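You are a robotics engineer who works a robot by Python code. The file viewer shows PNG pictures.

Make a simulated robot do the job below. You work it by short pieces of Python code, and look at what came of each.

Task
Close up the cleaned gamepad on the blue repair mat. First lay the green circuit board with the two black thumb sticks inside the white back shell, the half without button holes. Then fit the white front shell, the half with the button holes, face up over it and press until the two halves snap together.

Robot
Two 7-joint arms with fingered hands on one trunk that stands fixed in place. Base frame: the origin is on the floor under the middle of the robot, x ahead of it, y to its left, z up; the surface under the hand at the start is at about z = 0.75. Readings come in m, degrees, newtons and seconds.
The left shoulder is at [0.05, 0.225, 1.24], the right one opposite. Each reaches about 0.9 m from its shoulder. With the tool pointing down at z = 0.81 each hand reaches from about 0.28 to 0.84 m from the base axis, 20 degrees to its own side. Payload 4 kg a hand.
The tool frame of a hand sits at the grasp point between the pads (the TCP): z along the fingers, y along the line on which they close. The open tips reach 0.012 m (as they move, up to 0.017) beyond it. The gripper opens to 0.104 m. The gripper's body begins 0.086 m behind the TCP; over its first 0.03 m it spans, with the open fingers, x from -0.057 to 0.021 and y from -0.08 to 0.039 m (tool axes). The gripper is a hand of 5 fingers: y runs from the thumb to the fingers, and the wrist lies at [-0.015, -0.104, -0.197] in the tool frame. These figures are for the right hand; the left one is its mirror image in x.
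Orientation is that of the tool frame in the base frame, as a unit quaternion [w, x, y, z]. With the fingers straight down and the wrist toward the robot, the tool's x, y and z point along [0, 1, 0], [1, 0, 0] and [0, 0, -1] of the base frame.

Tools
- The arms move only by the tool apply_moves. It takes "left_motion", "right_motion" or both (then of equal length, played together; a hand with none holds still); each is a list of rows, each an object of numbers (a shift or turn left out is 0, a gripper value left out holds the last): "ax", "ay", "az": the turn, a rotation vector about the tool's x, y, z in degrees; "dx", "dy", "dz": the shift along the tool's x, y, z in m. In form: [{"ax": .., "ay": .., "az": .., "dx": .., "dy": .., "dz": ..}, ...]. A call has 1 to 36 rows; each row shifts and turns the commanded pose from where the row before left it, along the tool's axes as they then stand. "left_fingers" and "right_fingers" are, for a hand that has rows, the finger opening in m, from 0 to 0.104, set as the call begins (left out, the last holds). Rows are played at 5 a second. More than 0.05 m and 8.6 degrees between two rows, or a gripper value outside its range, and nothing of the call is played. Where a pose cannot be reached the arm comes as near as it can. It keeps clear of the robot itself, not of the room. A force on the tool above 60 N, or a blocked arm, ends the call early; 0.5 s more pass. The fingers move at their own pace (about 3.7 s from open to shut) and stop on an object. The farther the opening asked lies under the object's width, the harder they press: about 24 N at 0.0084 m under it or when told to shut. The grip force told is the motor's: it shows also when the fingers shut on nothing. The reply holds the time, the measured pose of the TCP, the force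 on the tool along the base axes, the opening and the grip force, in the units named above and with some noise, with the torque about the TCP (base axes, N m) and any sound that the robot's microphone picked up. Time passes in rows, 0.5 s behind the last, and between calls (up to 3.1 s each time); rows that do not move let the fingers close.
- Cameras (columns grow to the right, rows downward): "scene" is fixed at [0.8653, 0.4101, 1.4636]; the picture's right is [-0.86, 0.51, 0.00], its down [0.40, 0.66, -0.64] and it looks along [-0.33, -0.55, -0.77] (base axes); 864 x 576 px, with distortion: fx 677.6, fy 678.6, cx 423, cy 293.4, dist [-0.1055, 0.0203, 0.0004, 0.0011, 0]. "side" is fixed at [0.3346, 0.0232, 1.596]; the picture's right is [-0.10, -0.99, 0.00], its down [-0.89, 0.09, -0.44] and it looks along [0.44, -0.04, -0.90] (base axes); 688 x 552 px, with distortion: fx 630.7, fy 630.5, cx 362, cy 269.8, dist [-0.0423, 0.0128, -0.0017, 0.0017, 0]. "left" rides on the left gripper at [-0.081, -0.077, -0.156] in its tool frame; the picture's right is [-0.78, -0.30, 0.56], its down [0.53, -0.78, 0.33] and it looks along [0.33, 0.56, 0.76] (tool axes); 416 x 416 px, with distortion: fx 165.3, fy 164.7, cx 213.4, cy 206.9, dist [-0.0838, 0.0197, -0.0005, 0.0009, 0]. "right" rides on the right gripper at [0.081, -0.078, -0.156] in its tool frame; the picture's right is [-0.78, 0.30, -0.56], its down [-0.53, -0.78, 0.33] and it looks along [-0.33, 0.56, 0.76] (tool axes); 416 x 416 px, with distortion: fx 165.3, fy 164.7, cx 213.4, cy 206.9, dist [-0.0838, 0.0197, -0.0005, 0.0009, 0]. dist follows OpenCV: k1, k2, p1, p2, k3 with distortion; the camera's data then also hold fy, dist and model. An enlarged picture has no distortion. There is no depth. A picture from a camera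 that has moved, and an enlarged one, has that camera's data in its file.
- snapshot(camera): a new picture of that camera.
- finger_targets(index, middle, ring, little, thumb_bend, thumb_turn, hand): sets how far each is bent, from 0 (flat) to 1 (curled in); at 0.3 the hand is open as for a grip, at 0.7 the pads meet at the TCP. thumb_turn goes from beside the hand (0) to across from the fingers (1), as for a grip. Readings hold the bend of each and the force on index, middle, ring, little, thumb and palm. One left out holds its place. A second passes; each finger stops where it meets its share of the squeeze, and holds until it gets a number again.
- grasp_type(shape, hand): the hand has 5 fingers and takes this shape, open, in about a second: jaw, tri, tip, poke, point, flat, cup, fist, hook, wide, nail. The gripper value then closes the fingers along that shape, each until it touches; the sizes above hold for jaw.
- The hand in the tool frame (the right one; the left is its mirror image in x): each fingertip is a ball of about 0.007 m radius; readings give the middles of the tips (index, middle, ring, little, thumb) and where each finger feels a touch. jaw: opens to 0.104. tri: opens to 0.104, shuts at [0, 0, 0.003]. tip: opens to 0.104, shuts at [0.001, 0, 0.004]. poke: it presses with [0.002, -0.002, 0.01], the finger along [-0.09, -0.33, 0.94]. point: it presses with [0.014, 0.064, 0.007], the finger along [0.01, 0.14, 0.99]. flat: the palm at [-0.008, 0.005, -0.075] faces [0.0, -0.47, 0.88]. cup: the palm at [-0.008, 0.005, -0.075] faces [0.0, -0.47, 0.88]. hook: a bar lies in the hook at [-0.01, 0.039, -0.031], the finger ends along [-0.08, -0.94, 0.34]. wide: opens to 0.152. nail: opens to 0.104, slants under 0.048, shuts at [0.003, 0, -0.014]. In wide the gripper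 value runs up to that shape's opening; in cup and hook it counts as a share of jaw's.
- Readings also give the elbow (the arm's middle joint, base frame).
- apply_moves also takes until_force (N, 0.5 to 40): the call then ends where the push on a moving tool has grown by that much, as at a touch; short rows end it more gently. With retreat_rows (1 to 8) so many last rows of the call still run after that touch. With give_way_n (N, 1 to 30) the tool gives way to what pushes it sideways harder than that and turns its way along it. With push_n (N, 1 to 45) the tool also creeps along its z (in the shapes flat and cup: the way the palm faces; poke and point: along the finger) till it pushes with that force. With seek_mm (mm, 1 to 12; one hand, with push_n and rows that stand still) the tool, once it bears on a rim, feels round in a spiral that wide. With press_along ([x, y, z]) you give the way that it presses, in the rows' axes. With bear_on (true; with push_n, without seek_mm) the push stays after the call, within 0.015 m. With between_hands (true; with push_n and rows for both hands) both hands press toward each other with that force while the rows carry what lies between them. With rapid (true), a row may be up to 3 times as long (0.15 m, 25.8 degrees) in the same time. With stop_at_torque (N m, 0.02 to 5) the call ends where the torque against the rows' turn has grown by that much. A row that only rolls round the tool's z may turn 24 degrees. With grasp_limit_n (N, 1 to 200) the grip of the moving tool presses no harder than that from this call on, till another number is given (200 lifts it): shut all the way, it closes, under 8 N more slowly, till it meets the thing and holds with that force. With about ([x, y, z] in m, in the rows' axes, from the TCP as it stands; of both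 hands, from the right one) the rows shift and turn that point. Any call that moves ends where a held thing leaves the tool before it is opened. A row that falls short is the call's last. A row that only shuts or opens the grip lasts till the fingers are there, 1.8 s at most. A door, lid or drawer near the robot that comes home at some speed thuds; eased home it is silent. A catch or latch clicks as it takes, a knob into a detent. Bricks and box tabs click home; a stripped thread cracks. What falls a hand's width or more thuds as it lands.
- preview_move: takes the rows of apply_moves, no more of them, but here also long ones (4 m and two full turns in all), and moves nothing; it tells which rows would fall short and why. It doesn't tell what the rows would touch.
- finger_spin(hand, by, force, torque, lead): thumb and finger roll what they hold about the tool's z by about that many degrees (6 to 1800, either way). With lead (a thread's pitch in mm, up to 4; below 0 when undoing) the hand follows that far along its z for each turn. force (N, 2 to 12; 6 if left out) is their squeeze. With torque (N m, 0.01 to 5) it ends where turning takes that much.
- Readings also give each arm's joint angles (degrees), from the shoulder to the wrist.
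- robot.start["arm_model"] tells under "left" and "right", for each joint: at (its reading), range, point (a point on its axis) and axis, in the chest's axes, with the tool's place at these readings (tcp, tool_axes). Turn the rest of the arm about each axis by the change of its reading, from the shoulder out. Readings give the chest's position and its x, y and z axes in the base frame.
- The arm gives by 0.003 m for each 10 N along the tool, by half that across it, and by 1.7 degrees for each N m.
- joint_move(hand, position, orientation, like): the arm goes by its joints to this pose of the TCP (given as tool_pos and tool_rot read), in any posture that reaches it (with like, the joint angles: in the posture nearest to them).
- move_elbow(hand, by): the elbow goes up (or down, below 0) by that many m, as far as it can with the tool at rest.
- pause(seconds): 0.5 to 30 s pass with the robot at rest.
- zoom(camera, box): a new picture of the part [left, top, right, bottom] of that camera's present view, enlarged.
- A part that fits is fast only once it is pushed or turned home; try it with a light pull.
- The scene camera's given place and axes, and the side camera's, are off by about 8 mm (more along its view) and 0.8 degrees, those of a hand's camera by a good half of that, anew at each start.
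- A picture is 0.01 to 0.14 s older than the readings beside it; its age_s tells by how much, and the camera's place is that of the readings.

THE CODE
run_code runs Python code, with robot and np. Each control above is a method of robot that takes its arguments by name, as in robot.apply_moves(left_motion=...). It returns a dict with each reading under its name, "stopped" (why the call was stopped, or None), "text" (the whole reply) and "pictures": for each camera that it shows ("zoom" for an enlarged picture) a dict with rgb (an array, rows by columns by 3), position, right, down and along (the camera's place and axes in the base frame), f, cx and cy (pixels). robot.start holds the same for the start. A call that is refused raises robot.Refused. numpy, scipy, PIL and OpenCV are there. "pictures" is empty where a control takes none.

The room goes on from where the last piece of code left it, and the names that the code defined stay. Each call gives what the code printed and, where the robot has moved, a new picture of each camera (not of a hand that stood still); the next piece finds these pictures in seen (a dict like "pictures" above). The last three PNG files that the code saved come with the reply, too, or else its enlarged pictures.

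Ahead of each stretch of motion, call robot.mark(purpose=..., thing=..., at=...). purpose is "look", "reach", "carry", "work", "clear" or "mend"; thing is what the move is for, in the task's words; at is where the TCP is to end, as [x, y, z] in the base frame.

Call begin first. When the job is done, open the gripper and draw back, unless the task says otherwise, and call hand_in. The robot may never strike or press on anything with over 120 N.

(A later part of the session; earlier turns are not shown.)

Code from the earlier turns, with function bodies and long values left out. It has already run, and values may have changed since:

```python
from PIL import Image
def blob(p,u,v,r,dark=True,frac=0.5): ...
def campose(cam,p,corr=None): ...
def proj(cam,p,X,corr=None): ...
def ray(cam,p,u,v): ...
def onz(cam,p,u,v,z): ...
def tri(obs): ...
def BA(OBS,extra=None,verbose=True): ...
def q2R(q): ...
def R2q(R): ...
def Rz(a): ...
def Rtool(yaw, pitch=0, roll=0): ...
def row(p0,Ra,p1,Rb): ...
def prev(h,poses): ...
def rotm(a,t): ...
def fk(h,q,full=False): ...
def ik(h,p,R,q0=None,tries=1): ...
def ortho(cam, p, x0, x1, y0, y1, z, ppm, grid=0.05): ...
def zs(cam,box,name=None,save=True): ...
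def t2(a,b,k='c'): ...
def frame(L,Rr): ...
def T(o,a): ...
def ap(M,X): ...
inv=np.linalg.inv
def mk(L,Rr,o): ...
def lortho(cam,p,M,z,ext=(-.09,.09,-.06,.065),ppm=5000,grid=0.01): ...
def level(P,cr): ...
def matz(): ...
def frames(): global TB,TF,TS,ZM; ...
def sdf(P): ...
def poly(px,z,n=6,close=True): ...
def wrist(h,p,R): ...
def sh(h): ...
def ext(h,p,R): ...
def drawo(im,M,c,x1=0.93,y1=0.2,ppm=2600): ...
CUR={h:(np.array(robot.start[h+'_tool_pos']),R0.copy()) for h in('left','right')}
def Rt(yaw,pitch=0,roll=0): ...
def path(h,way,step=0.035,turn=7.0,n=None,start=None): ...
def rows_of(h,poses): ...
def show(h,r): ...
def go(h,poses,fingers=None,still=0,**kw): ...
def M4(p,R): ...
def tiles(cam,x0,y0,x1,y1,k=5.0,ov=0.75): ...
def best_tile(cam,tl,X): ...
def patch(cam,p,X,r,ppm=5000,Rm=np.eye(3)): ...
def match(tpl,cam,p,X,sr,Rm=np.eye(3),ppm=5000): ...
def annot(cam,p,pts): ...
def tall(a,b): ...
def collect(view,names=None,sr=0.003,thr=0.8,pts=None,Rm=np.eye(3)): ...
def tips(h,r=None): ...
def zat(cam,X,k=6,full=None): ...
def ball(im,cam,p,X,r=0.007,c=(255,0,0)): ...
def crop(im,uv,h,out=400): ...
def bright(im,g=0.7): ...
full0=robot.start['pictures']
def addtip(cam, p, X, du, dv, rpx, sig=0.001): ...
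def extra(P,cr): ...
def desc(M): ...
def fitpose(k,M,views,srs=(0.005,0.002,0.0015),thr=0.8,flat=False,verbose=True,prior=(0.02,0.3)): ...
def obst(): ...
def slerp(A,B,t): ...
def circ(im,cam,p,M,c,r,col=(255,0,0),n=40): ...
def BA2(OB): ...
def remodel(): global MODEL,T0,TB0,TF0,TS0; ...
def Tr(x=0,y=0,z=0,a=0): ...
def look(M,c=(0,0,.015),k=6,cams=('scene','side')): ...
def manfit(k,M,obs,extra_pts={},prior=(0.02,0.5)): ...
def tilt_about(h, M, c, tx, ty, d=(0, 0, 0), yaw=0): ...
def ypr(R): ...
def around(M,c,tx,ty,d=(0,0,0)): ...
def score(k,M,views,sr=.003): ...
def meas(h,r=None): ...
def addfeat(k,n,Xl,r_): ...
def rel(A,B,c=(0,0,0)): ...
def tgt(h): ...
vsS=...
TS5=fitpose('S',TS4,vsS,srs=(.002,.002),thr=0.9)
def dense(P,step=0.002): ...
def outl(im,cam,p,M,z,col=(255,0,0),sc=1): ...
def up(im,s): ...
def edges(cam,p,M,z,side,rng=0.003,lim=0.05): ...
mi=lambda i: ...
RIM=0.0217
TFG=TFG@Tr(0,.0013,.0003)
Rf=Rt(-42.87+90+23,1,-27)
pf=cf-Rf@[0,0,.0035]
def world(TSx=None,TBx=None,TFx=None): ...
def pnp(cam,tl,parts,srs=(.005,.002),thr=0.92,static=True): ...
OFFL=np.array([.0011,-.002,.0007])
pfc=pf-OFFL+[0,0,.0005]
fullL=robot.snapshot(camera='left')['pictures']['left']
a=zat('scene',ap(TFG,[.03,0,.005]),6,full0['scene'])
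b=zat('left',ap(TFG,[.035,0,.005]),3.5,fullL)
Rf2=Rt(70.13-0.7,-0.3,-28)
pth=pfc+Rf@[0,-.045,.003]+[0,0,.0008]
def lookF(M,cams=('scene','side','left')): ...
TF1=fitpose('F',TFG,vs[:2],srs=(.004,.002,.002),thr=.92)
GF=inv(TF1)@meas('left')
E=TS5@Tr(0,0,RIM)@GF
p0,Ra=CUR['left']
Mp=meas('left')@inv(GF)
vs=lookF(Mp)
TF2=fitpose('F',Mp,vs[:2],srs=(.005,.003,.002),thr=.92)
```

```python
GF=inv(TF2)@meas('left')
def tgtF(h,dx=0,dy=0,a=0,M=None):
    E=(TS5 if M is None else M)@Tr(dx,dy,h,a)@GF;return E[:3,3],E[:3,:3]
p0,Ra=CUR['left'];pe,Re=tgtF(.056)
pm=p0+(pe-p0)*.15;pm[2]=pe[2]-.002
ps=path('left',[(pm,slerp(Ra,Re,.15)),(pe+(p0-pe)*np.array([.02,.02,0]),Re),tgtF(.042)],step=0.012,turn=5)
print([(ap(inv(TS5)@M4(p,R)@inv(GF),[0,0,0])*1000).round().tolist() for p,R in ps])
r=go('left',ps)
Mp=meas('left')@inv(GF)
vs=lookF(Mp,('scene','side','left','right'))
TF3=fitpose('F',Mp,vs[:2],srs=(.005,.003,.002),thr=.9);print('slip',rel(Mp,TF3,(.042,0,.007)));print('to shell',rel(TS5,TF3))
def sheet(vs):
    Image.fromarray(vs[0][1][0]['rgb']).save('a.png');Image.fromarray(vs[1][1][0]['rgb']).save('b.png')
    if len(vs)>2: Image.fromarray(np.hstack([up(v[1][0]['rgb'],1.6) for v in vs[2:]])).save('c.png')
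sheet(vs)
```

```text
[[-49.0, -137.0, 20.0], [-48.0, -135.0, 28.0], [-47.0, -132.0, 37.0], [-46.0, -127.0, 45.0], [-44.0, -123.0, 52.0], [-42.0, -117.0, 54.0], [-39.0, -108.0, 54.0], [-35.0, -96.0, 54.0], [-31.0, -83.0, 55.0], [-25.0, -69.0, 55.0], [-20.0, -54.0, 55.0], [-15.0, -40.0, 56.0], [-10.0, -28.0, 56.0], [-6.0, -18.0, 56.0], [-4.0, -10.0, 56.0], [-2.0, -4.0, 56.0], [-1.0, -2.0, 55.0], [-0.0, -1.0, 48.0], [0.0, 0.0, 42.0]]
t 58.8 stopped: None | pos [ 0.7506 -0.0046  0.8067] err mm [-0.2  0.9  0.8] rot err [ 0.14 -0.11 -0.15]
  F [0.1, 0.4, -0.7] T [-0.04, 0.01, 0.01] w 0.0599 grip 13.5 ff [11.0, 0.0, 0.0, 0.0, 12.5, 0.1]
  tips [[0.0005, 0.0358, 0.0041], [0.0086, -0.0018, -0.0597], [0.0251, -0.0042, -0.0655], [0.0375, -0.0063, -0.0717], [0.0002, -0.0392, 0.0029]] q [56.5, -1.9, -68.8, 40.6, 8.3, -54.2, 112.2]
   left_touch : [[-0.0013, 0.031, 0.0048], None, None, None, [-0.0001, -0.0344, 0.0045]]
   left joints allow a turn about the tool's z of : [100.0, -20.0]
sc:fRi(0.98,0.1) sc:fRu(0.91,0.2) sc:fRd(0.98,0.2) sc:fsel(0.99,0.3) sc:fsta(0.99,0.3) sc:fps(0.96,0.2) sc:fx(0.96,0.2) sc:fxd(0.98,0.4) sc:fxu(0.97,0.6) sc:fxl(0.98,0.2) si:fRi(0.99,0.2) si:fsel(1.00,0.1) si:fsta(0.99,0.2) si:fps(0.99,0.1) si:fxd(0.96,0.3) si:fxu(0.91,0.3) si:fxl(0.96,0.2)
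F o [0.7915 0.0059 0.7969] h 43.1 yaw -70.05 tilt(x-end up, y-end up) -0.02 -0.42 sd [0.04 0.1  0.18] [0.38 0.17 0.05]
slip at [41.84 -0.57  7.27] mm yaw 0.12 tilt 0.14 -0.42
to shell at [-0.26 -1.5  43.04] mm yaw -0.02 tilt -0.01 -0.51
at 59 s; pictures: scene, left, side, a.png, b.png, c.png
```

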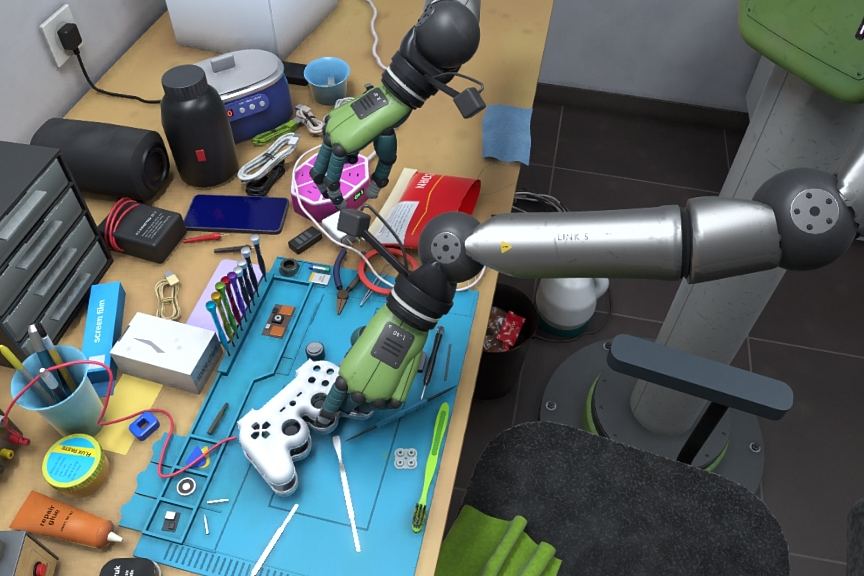

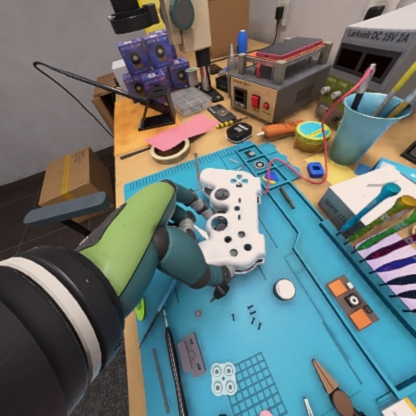

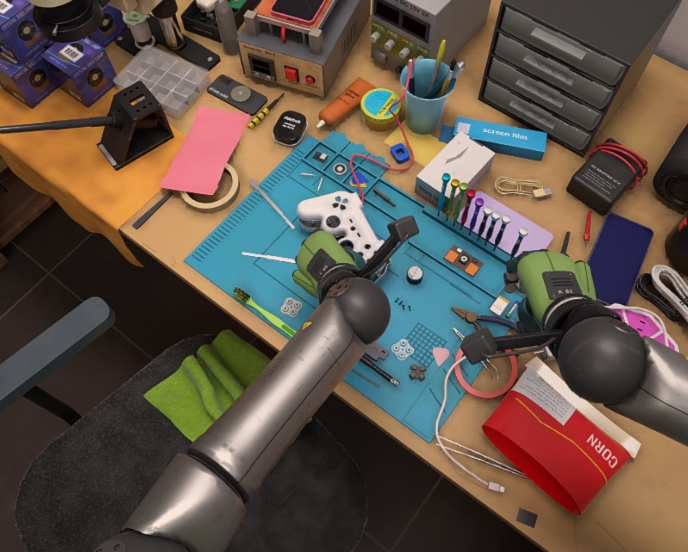

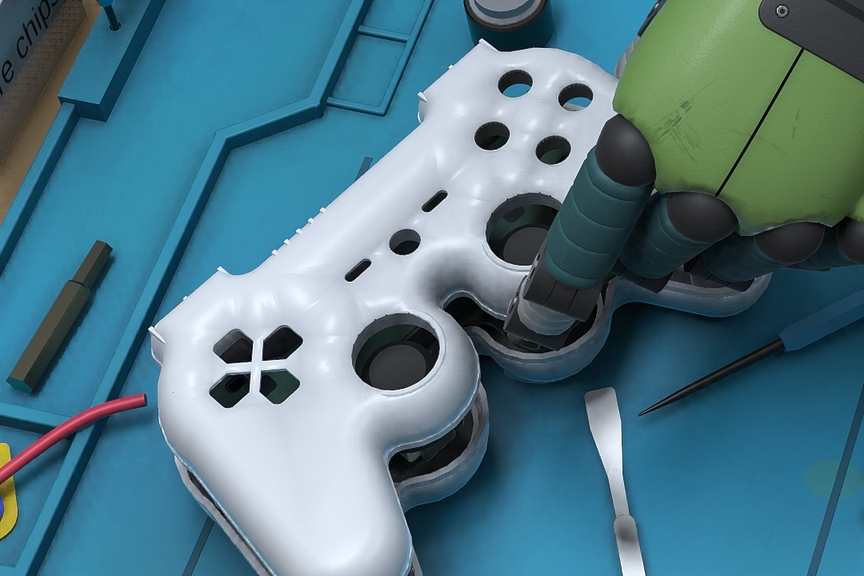

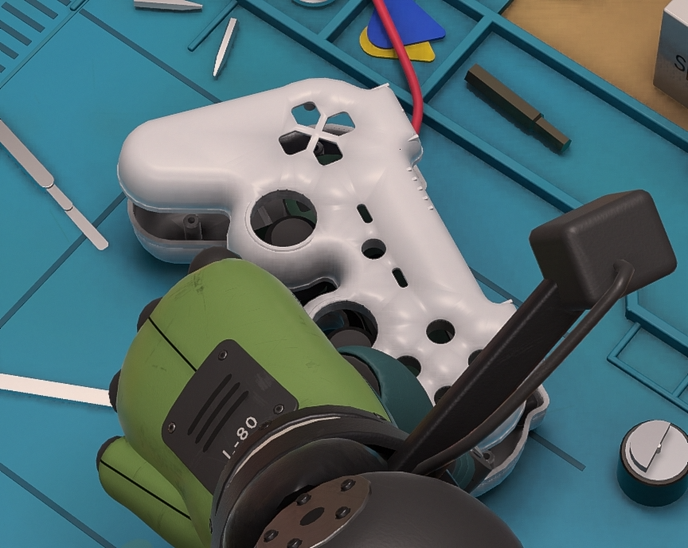

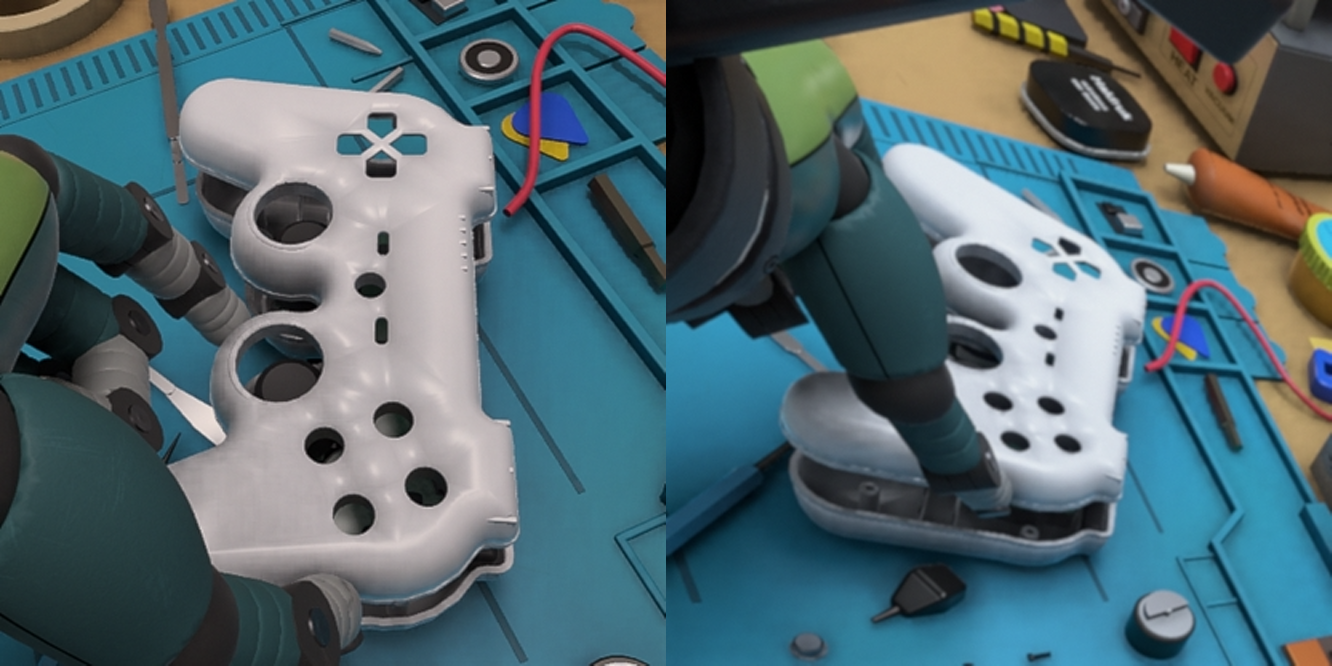

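```python
for a,b in(((284,176),(366,292)),((342,291.5),(490,182.5))):
    print('cap',ap(inv(TS5),tri([('side',vsS[1][1][0],*a),('scene',vsS[0][1][0],*b)]))*1000)
GF=inv(TF3)@M4(*CUR['left'])
r=go('left',path('left',[tgtF(.0405,0,.0003,-.5),tgtF(.036,0,.0003,-.5)],n=3),until_force=2.5)
def checkF(cams=('scene','side')):
    Mp=M4(*CUR['left'])@inv(GF);vs=lookF(Mp,cams)
    M=fitpose('F',Mp,vs[:2],srs=(.004,.002,.002),thr=.9);print('to shell',rel(TS5,M));sheet(vs);return M,vs
TF4,vs=checkF()
```

```text
cap [-21.9746   1.3989  43.8717]
cap [22.5546  0.0153 44.1427]
t 59.7 stopped: None | pos [ 0.7508 -0.0068  0.8003] err mm [-0.3  0.   1.4] rot err [-0.19 -0.02 -0.12]
  F [0.4, 0.1, -1.0] T [0.01, 0.01, -0.01] w 0.0599 grip 14.4 ff [11.0, 0.0, 0.0, 0.0, 12.5, 0.1]
  tips [[0.0005, 0.0358, 0.0041], [0.0086, -0.0018, -0.0597], [0.0251, -0.0042, -0.0655], [0.0375, -0.0063, -0.0717], [0.0002, -0.0392, 0.0029]] q [58.2, -1.5, -75.2, 39.4, 12.6, -51.9, 115.5]
   left_touch : [[-0.0014, 0.0319, 0.0046], None, None, None, [0.0002, -0.0342, 0.0041]]
   left joints allow a turn about the tool's z of : [100.0, -20.0]
sc:fRi(0.99,0.1) sc:fRo(0.96,0.2) sc:fRu(0.92,0.2) sc:fRd(0.98,0.2) sc:fsel(0.99,0.4) sc:fsta(0.99,0.5) sc:fps(0.96,0.3) sc:fx(0.96,0.3) sc:fxd(0.98,0.6) sc:fxu(0.99,0.6) sc:fxl(0.99,0.1) si:fRi(0.98,0.4) si:fsel(1.00,0.3) si:fsta(0.99,0.3) si:fps(0.99,0.2) si:fx(0.97,0.3) si:fxd(0.99,0.3) si:fxu(0.95,0.5) si:fxl(0.92,0.3)
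F o [0.7912 0.0032 0.7896] h 35.8 yaw -70.64 tilt(x-end up, y-end up) -0.01 0.18 sd [0.04 0.11 0.19] [0.43 0.18 0.05]
to shell at [ 0.91  1.   35.8 ] mm yaw -0.62 tilt -0.00 0.09
at 60 s; pictures: scene, left, side, a.png, b.png
```

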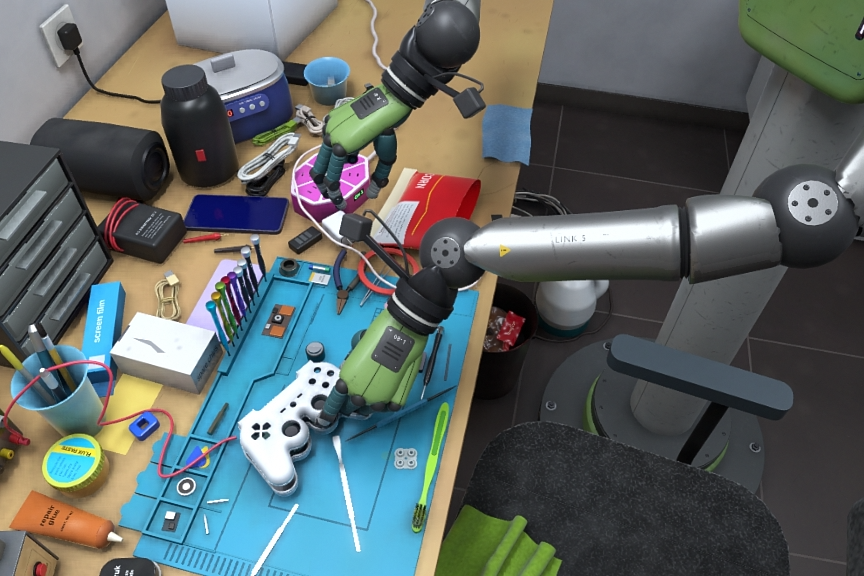

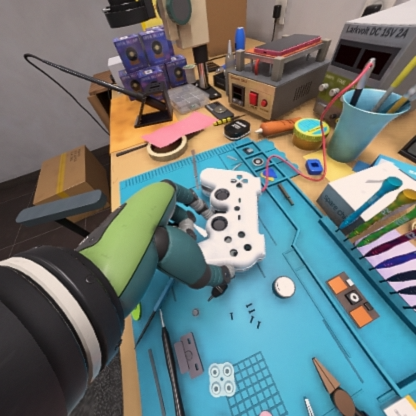

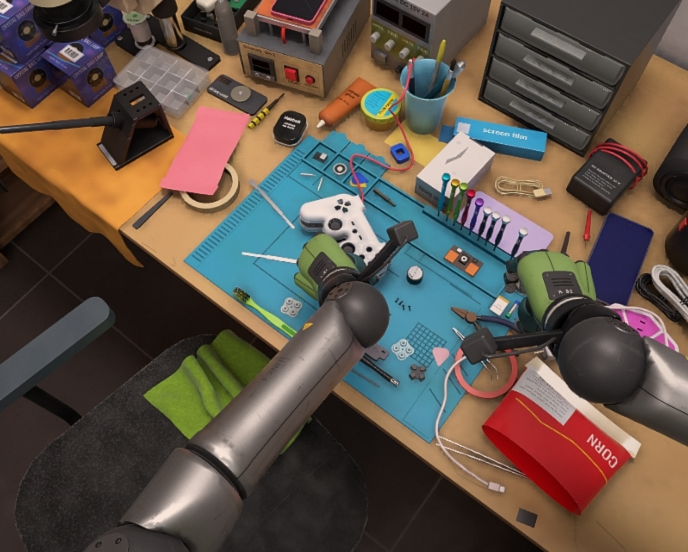

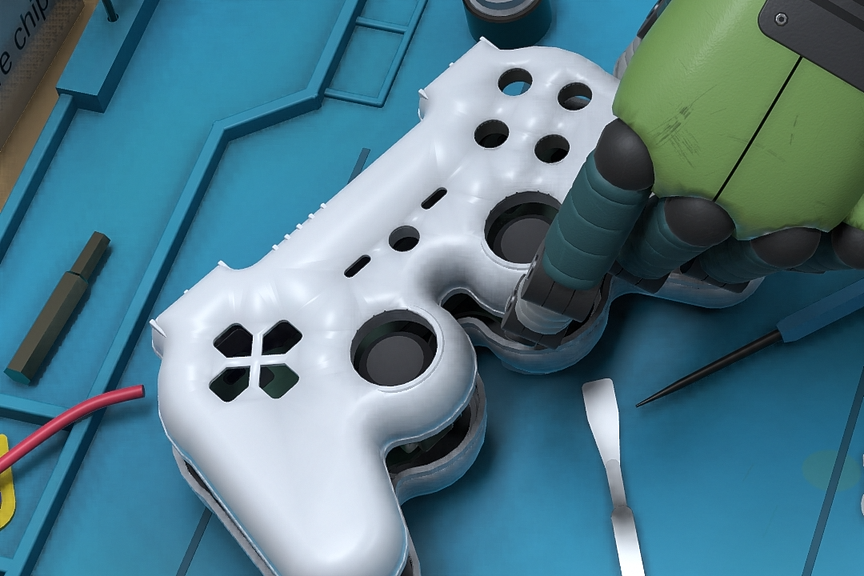

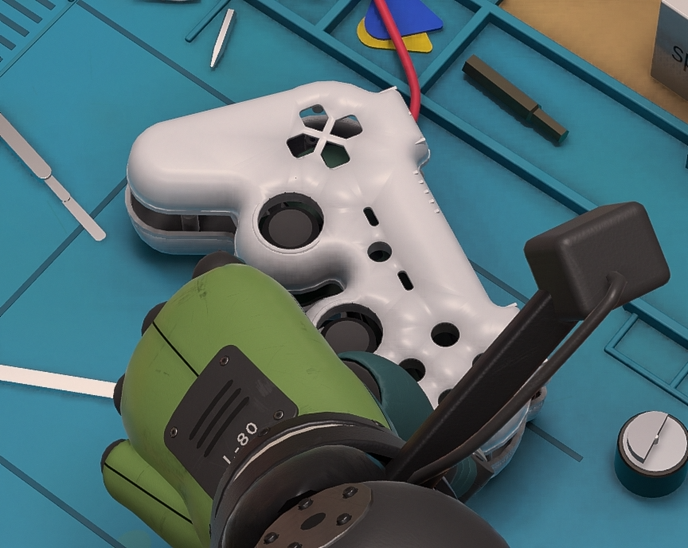

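```python
GF=inv(TF4)@M4(*CUR['left'])
r=go('left',path('left',[tgtF(.0335,.0003,.0004,-.5),tgtF(.0265,.0001,.0001,-.1)],n=5),until_force=2.5)
TF5,vs=checkF(('scene','side','left','right'))
```

```text
t 61.1 stopped: None | pos [ 0.7503 -0.0056  0.7897] err mm [-1.3  0.5  0.1] rot err [-0.2  -0.14 -0.07]
  F [-0.2, -1.0, -0.1] T [0.02, -0.01, 0.01] w 0.0599 grip 13.8 ff [11.0, 0.1, 0.0, 0.0, 12.3, 0.0]
  tips [[0.0005, 0.0358, 0.0041], [0.0086, -0.0018, -0.0597], [0.0251, -0.0042, -0.0655], [0.0375, -0.0063, -0.0717], [-0.0007, -0.0393, 0.0026]] q [60.5, -2.3, -83.8, 36.5, 18.1, -49.7, 119.8]
   left_touch : [[-0.0026, 0.0324, 0.0058], None, None, None, [-0.001, -0.0345, 0.0036]]
   left joints allow a turn about the tool's z of : [90.0, -20.0]
sc:fRi(0.99,0.1) sc:fRo(0.98,0.1) sc:fRu(0.98,0.1) sc:fRd(0.98,0.1) sc:fsel(0.99,0.3) sc:fsta(0.99,0.4) sc:fps(0.96,0.2) sc:fx(0.94,0.2) sc:fxd(0.98,0.4) sc:fxu(0.99,0.4) sc:fxl(0.97,0.3) si:fRi(0.98,0.3) si:fsel(1.00,0.2) si:fsta(0.99,0.2) si:fps(0.98,0.2) si:fx(0.99,0.3) si:fxd(0.98,0.3) si:fxu(1.00,0.3) si:fxl(0.99,0.3)
F o [0.7916 0.004  0.7803] h 26.4 yaw -69.21 tilt(x-end up, y-end up) 0.22 0.69 sd [0.04 0.1  0.18] [0.39 0.17 0.05]
to shell at [ 0.24  0.31 26.42] mm yaw 0.82 tilt 0.23 0.60
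at 61 s; pictures: scene, left, side, a.png, b.png, c.png
```

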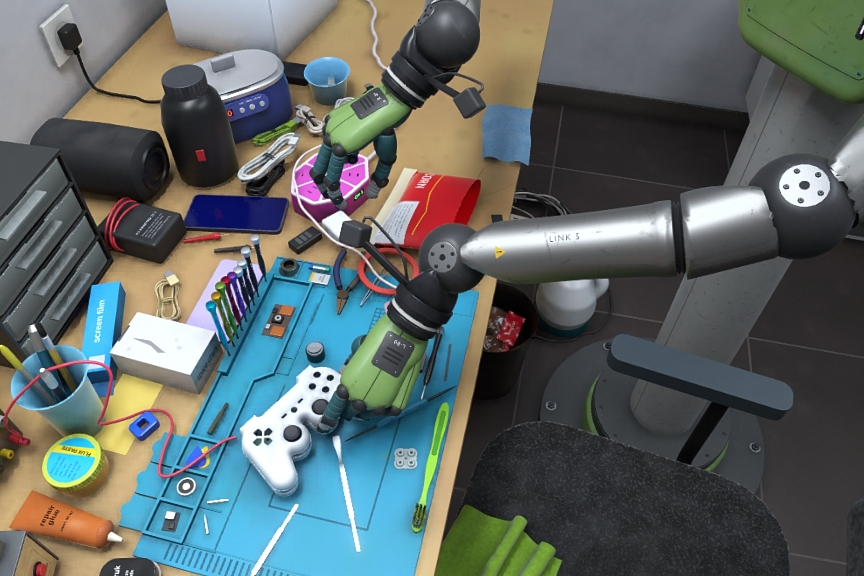

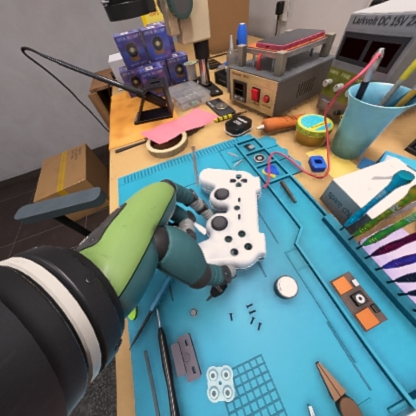

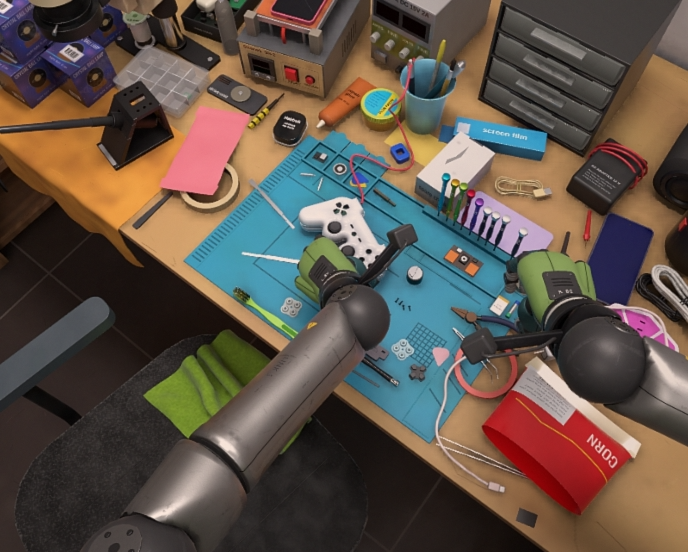

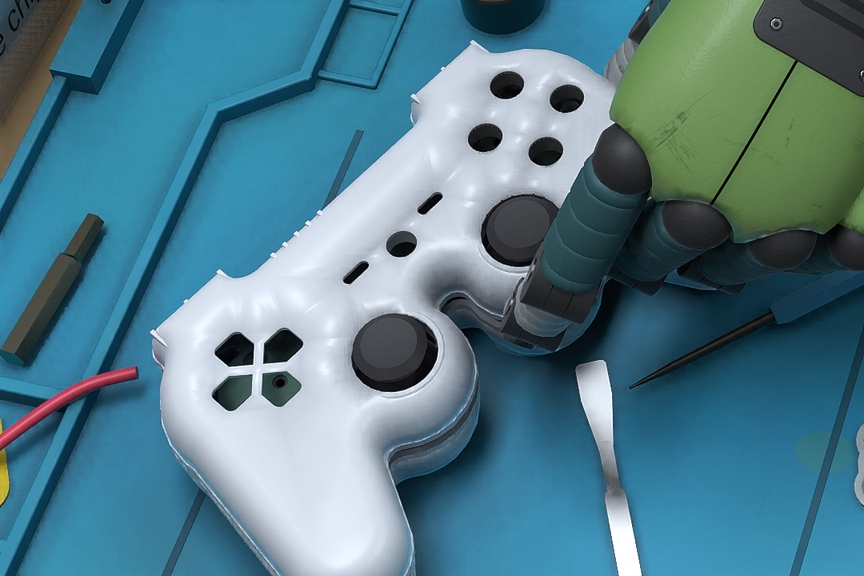

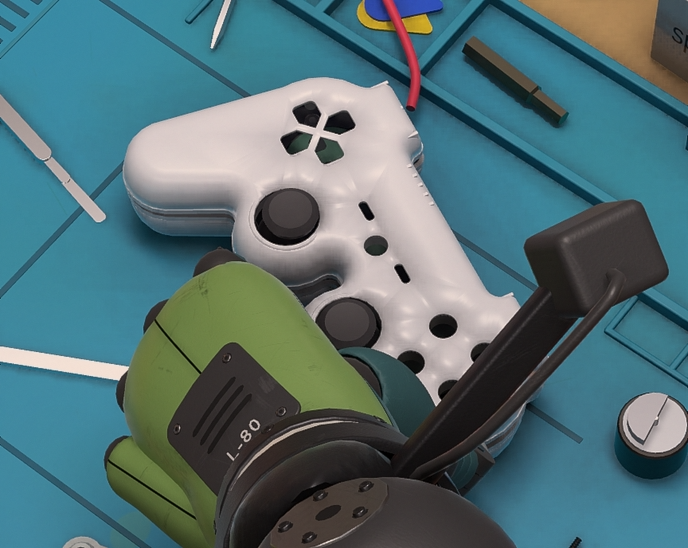

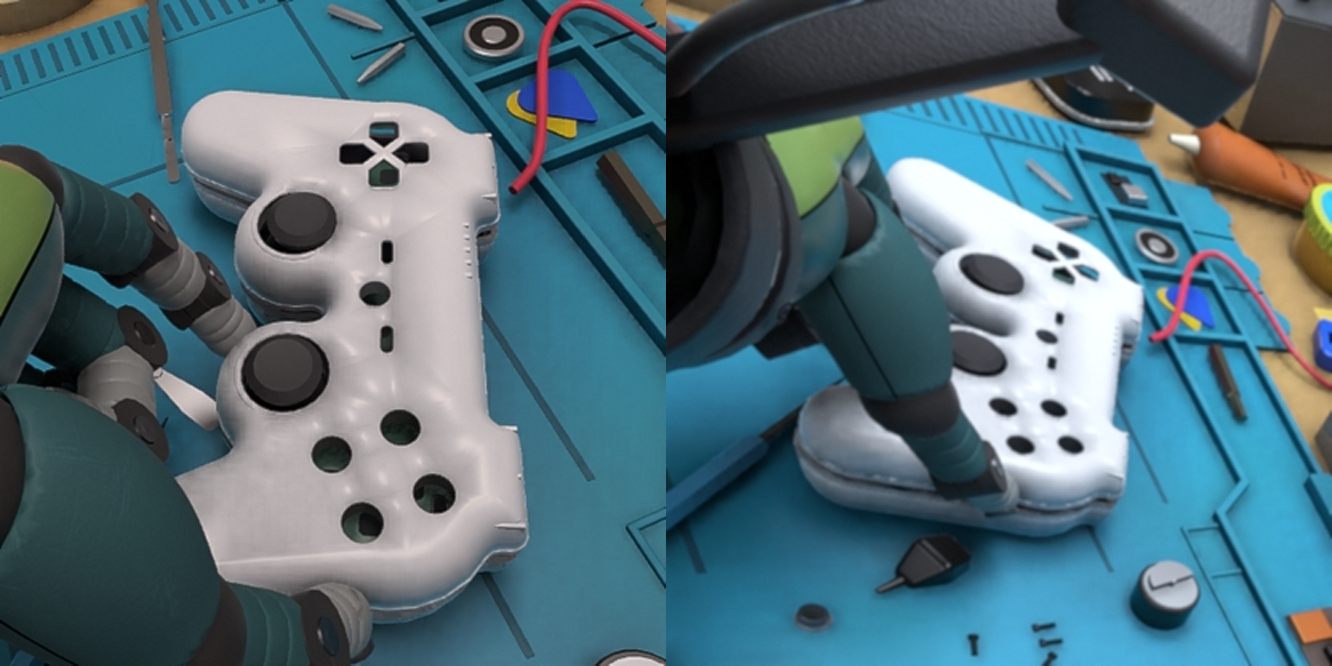

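```python
GF=inv(TF5)@M4(*CUR['left'])
ps=[tgtF(h) for h in(.0255,.0245,.0235,.0225,.0215,.0205)]
r=go('left',ps,until_force=6)
TF6,vs=checkF(('scene','side','left','right'))
```

```text
t 63.1 stopped: stopped in row 6 (left hand): the force on the tool changed by as much as was asked; the commanded pose now lies on the row's line, as far along as the tool got | pos [ 0.7525 -0.0046  0.7866] err mm [0.9 0.7 3.1] rot err [-0.07  0.11  0.14]
  F [-1.1, -1.1, 1.3] T [0.0, 0.01, -0.03] w 0.0598 grip 13.9 ff [10.5, 0.0, 0.0, 0.0, 13.7, 0.1]
  tips [[0.0005, 0.0358, 0.0041], [0.0086, -0.0018, -0.0597], [0.0251, -0.0042, -0.0655], [0.0375, -0.0063, -0.0717], [-0.0006, -0.0406, 0.0022]] q [60.4, -2.8, -83.7, 35.1, 18.2, -48.9, 118.6]
   left_touch : [[-0.0009, 0.0317, 0.0051], None, None, None, [-0.0012, -0.0352, 0.0049]]
   left joints allow a turn about the tool's z of : [90.0, -20.0]
   heard : snap
   stopped in row 6 (left hand) : the force on the tool changed by as much as was asked; the commanded pose now lies on the row's line, as far along as the tool got
sc:fRi(0.98,0.0) sc:fRo(0.98,0.1) sc:fRu(0.98,0.0) sc:fRd(0.98,0.2) sc:fsel(0.99,0.2) sc:fsta(0.99,0.2) sc:fps(0.96,0.1) sc:fx(0.93,0.2) sc:fxd(0.98,0.3) sc:fxu(0.98,0.5) sc:fxl(0.96,0.2) si:fRi(0.98,0.2) si:fsel(1.00,0.1) si:fsta(0.99,0.1) si:fps(0.99,0.1) si:fx(0.99,0.1) si:fxd(0.98,0.2) si:fxu(0.99,0.2) si:fxl(0.99,0.2)
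F o [0.792  0.0045 0.7767] h 22.9 yaw -70.16 tilt(x-end up, y-end up) -0.03 -0.07 sd [0.04 0.1  0.17] [0.37 0.16 0.05]
to shell at [-0.21 -0.04 22.88] mm yaw -0.13 tilt -0.02 -0.16
at 63 s; pictures: scene, left, side, a.png, b.png, c.png
```

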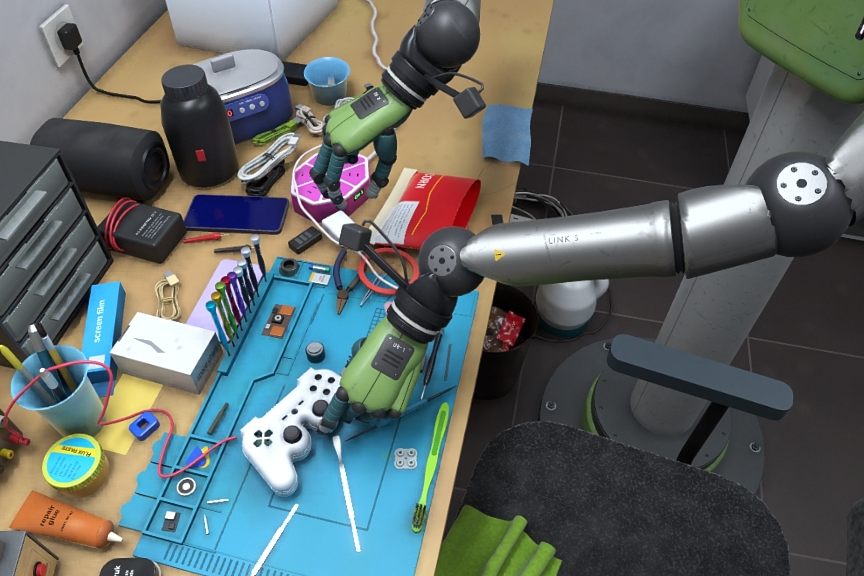

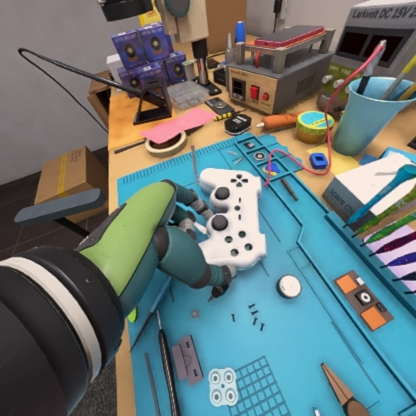

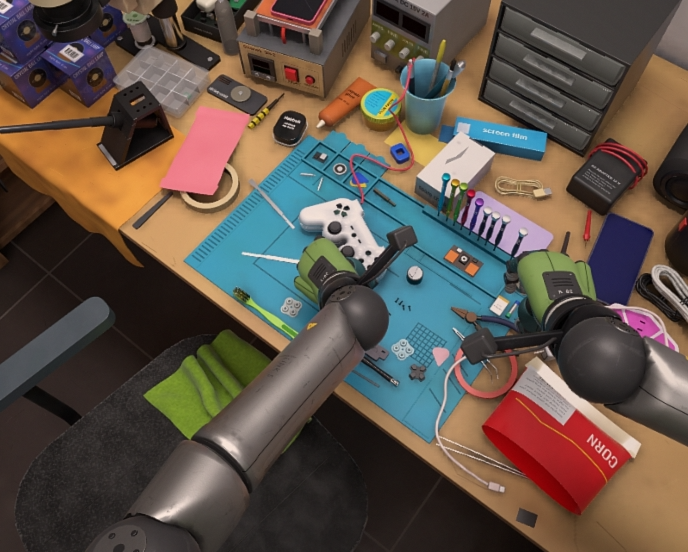

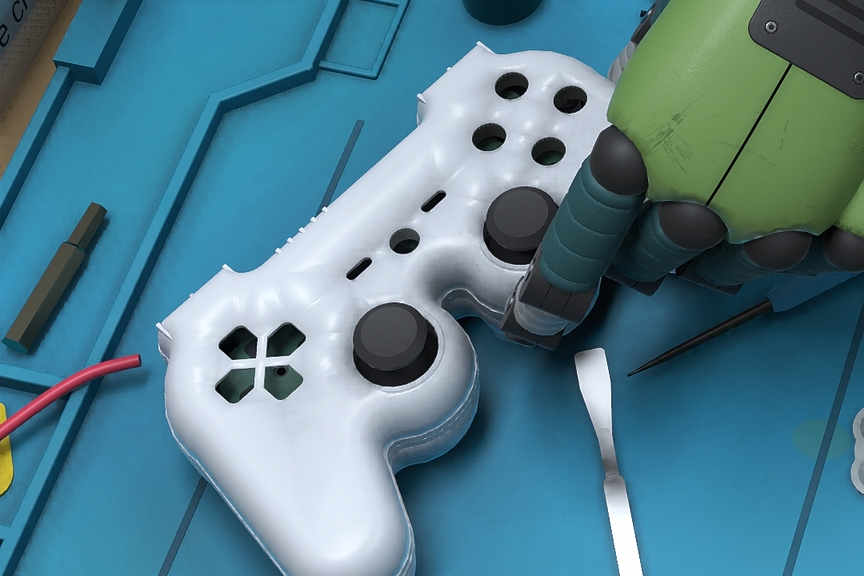

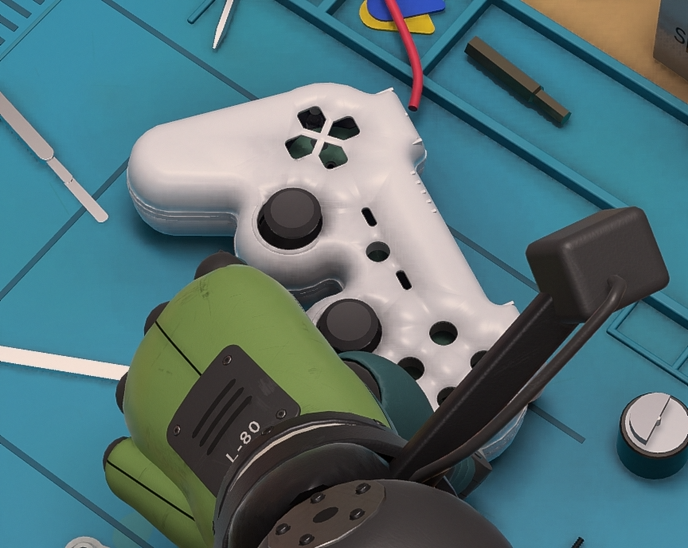

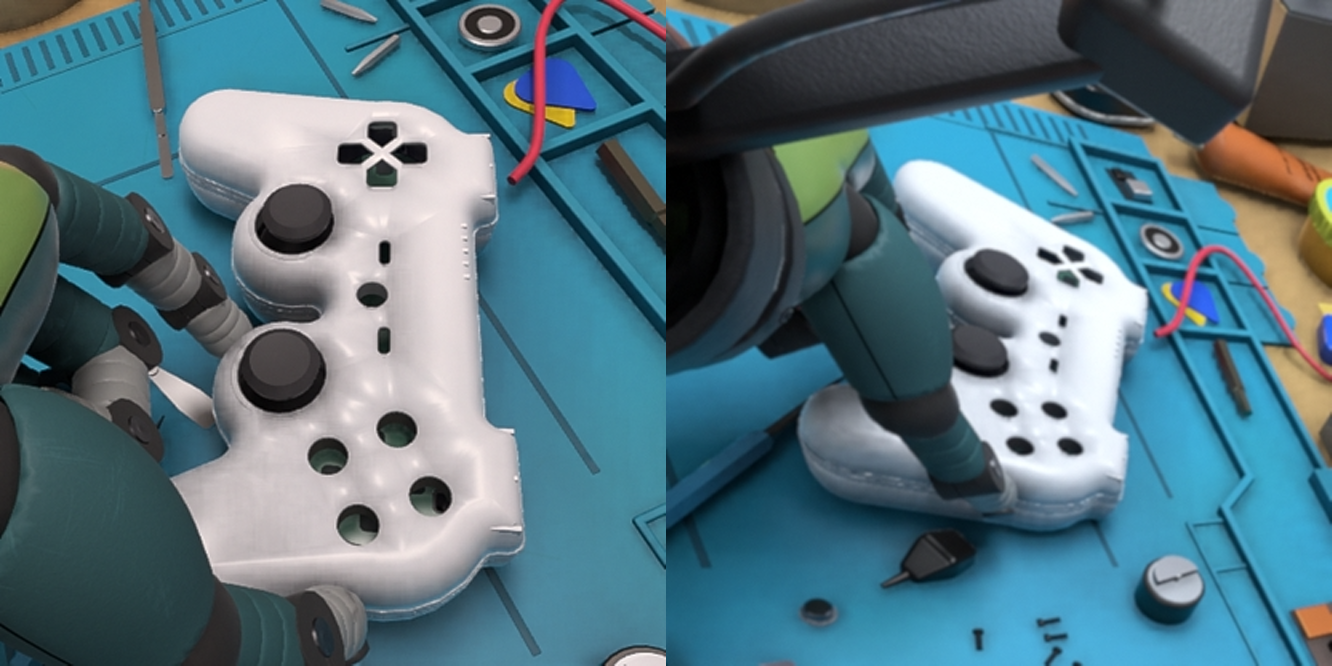

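```python
p0,Ra=CUR['left']
robot.mark(purpose='work',thing='white front shell',at=[float(x) for x in p0])
r=go('left',[(p0+[0,0,-.001*i],Ra) for i in range(1,7)],until_force=12)
r=go('left',path('left',[(p0+[0,0,.005],Ra)],n=4),still=2)
GF=inv(TF6)@M4(p0,Ra)
TF7,vs=checkF(('scene','side','left','right'))
```

```text
t 64.6 stopped: None | pos [ 0.7506 -0.0039  0.7852] err mm [-1.9  0.7  4.6] rot err [-0.27 -0.28  0.06]
  F [-2.1, 0.0, 11.1] T [-0.12, 0.07, -0.06] w 0.0599 grip 13.9 ff [11.9, 0.0, 0.0, 0.0, 15.6, 0.0]
  tips [[0.0007, 0.0347, 0.0047], [0.0086, -0.0018, -0.0597], [0.0251, -0.0042, -0.0655], [0.0375, -0.0063, -0.0717], [-0.0006, -0.0406, 0.0022]] q [60.2, -3.0, -83.6, 34.6, 17.9, -48.3, 118.8]
   left_touch : [[-0.0017, 0.0323, 0.0049], None, None, None, [-0.0022, -0.0345, 0.0034]]
   left joints allow a turn about the tool's z of : [90.0, -20.0]
t 65.9 stopped: None | pos [ 0.7512 -0.0038  0.7892] err mm [-1.3  0.8 -2.4] rot err [-0.08  0.16  0.06]
  F [0.3, 0.4, -1.3] T [0.0, 0.0, 0.01] w 0.0594 grip 14.3 ff [11.3, 0.0, 0.1, 0.0, 12.8, 0.0]
  tips [[0.0007, 0.0363, 0.0037], [0.0086, -0.0018, -0.0597], [0.0251, -0.0042, -0.0655], [0.0375, -0.0063, -0.0717], [0.0015, -0.0385, 0.0027]] q [60.4, -2.3, -83.2, 36.3, 18.0, -49.8, 118.5]
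   left_mean force : [-0.35, -0.27, -0.72]
   left_touch : [[-0.0017, 0.0322, 0.0052], None, None, None, [0.0006, -0.0341, 0.0037]]
   right_mean force : [0.05, 0.19, -0.11]
   left joints allow a turn about the tool's z of : [90.0, -20.0]
sc:fRi(0.98,0.0) sc:fRo(0.98,0.1) sc:fRu(0.98,0.0) sc:fRd(0.98,0.1) sc:fsel(0.99,0.2) sc:fsta(0.99,0.2) sc:fps(0.96,0.1) sc:fx(0.93,0.2) sc:fxd(0.98,0.2) sc:fxu(0.98,0.5) sc:fxl(0.96,0.2) si:fRi(0.98,0.2) si:fsel(1.00,0.0) si:fsta(0.99,0.1) si:fps(0.99,0.0) si:fx(0.99,0.1) si:fxd(0.98,0.2) si:fxu(0.99,0.2) si:fxl(1.00,0.1)
F o [0.7918 0.0059 0.7793] h 25.5 yaw -70.87 tilt(x-end up, y-end up) 0.52 -2.45 sd [0.04 0.09 0.16] [0.35 0.15 0.05]
to shell at [-0.55 -1.43 25.44] mm yaw -0.82 tilt 0.53 -2.54
at 66 s; pictures: scene, left, side, a.png, b.png, c.png
```

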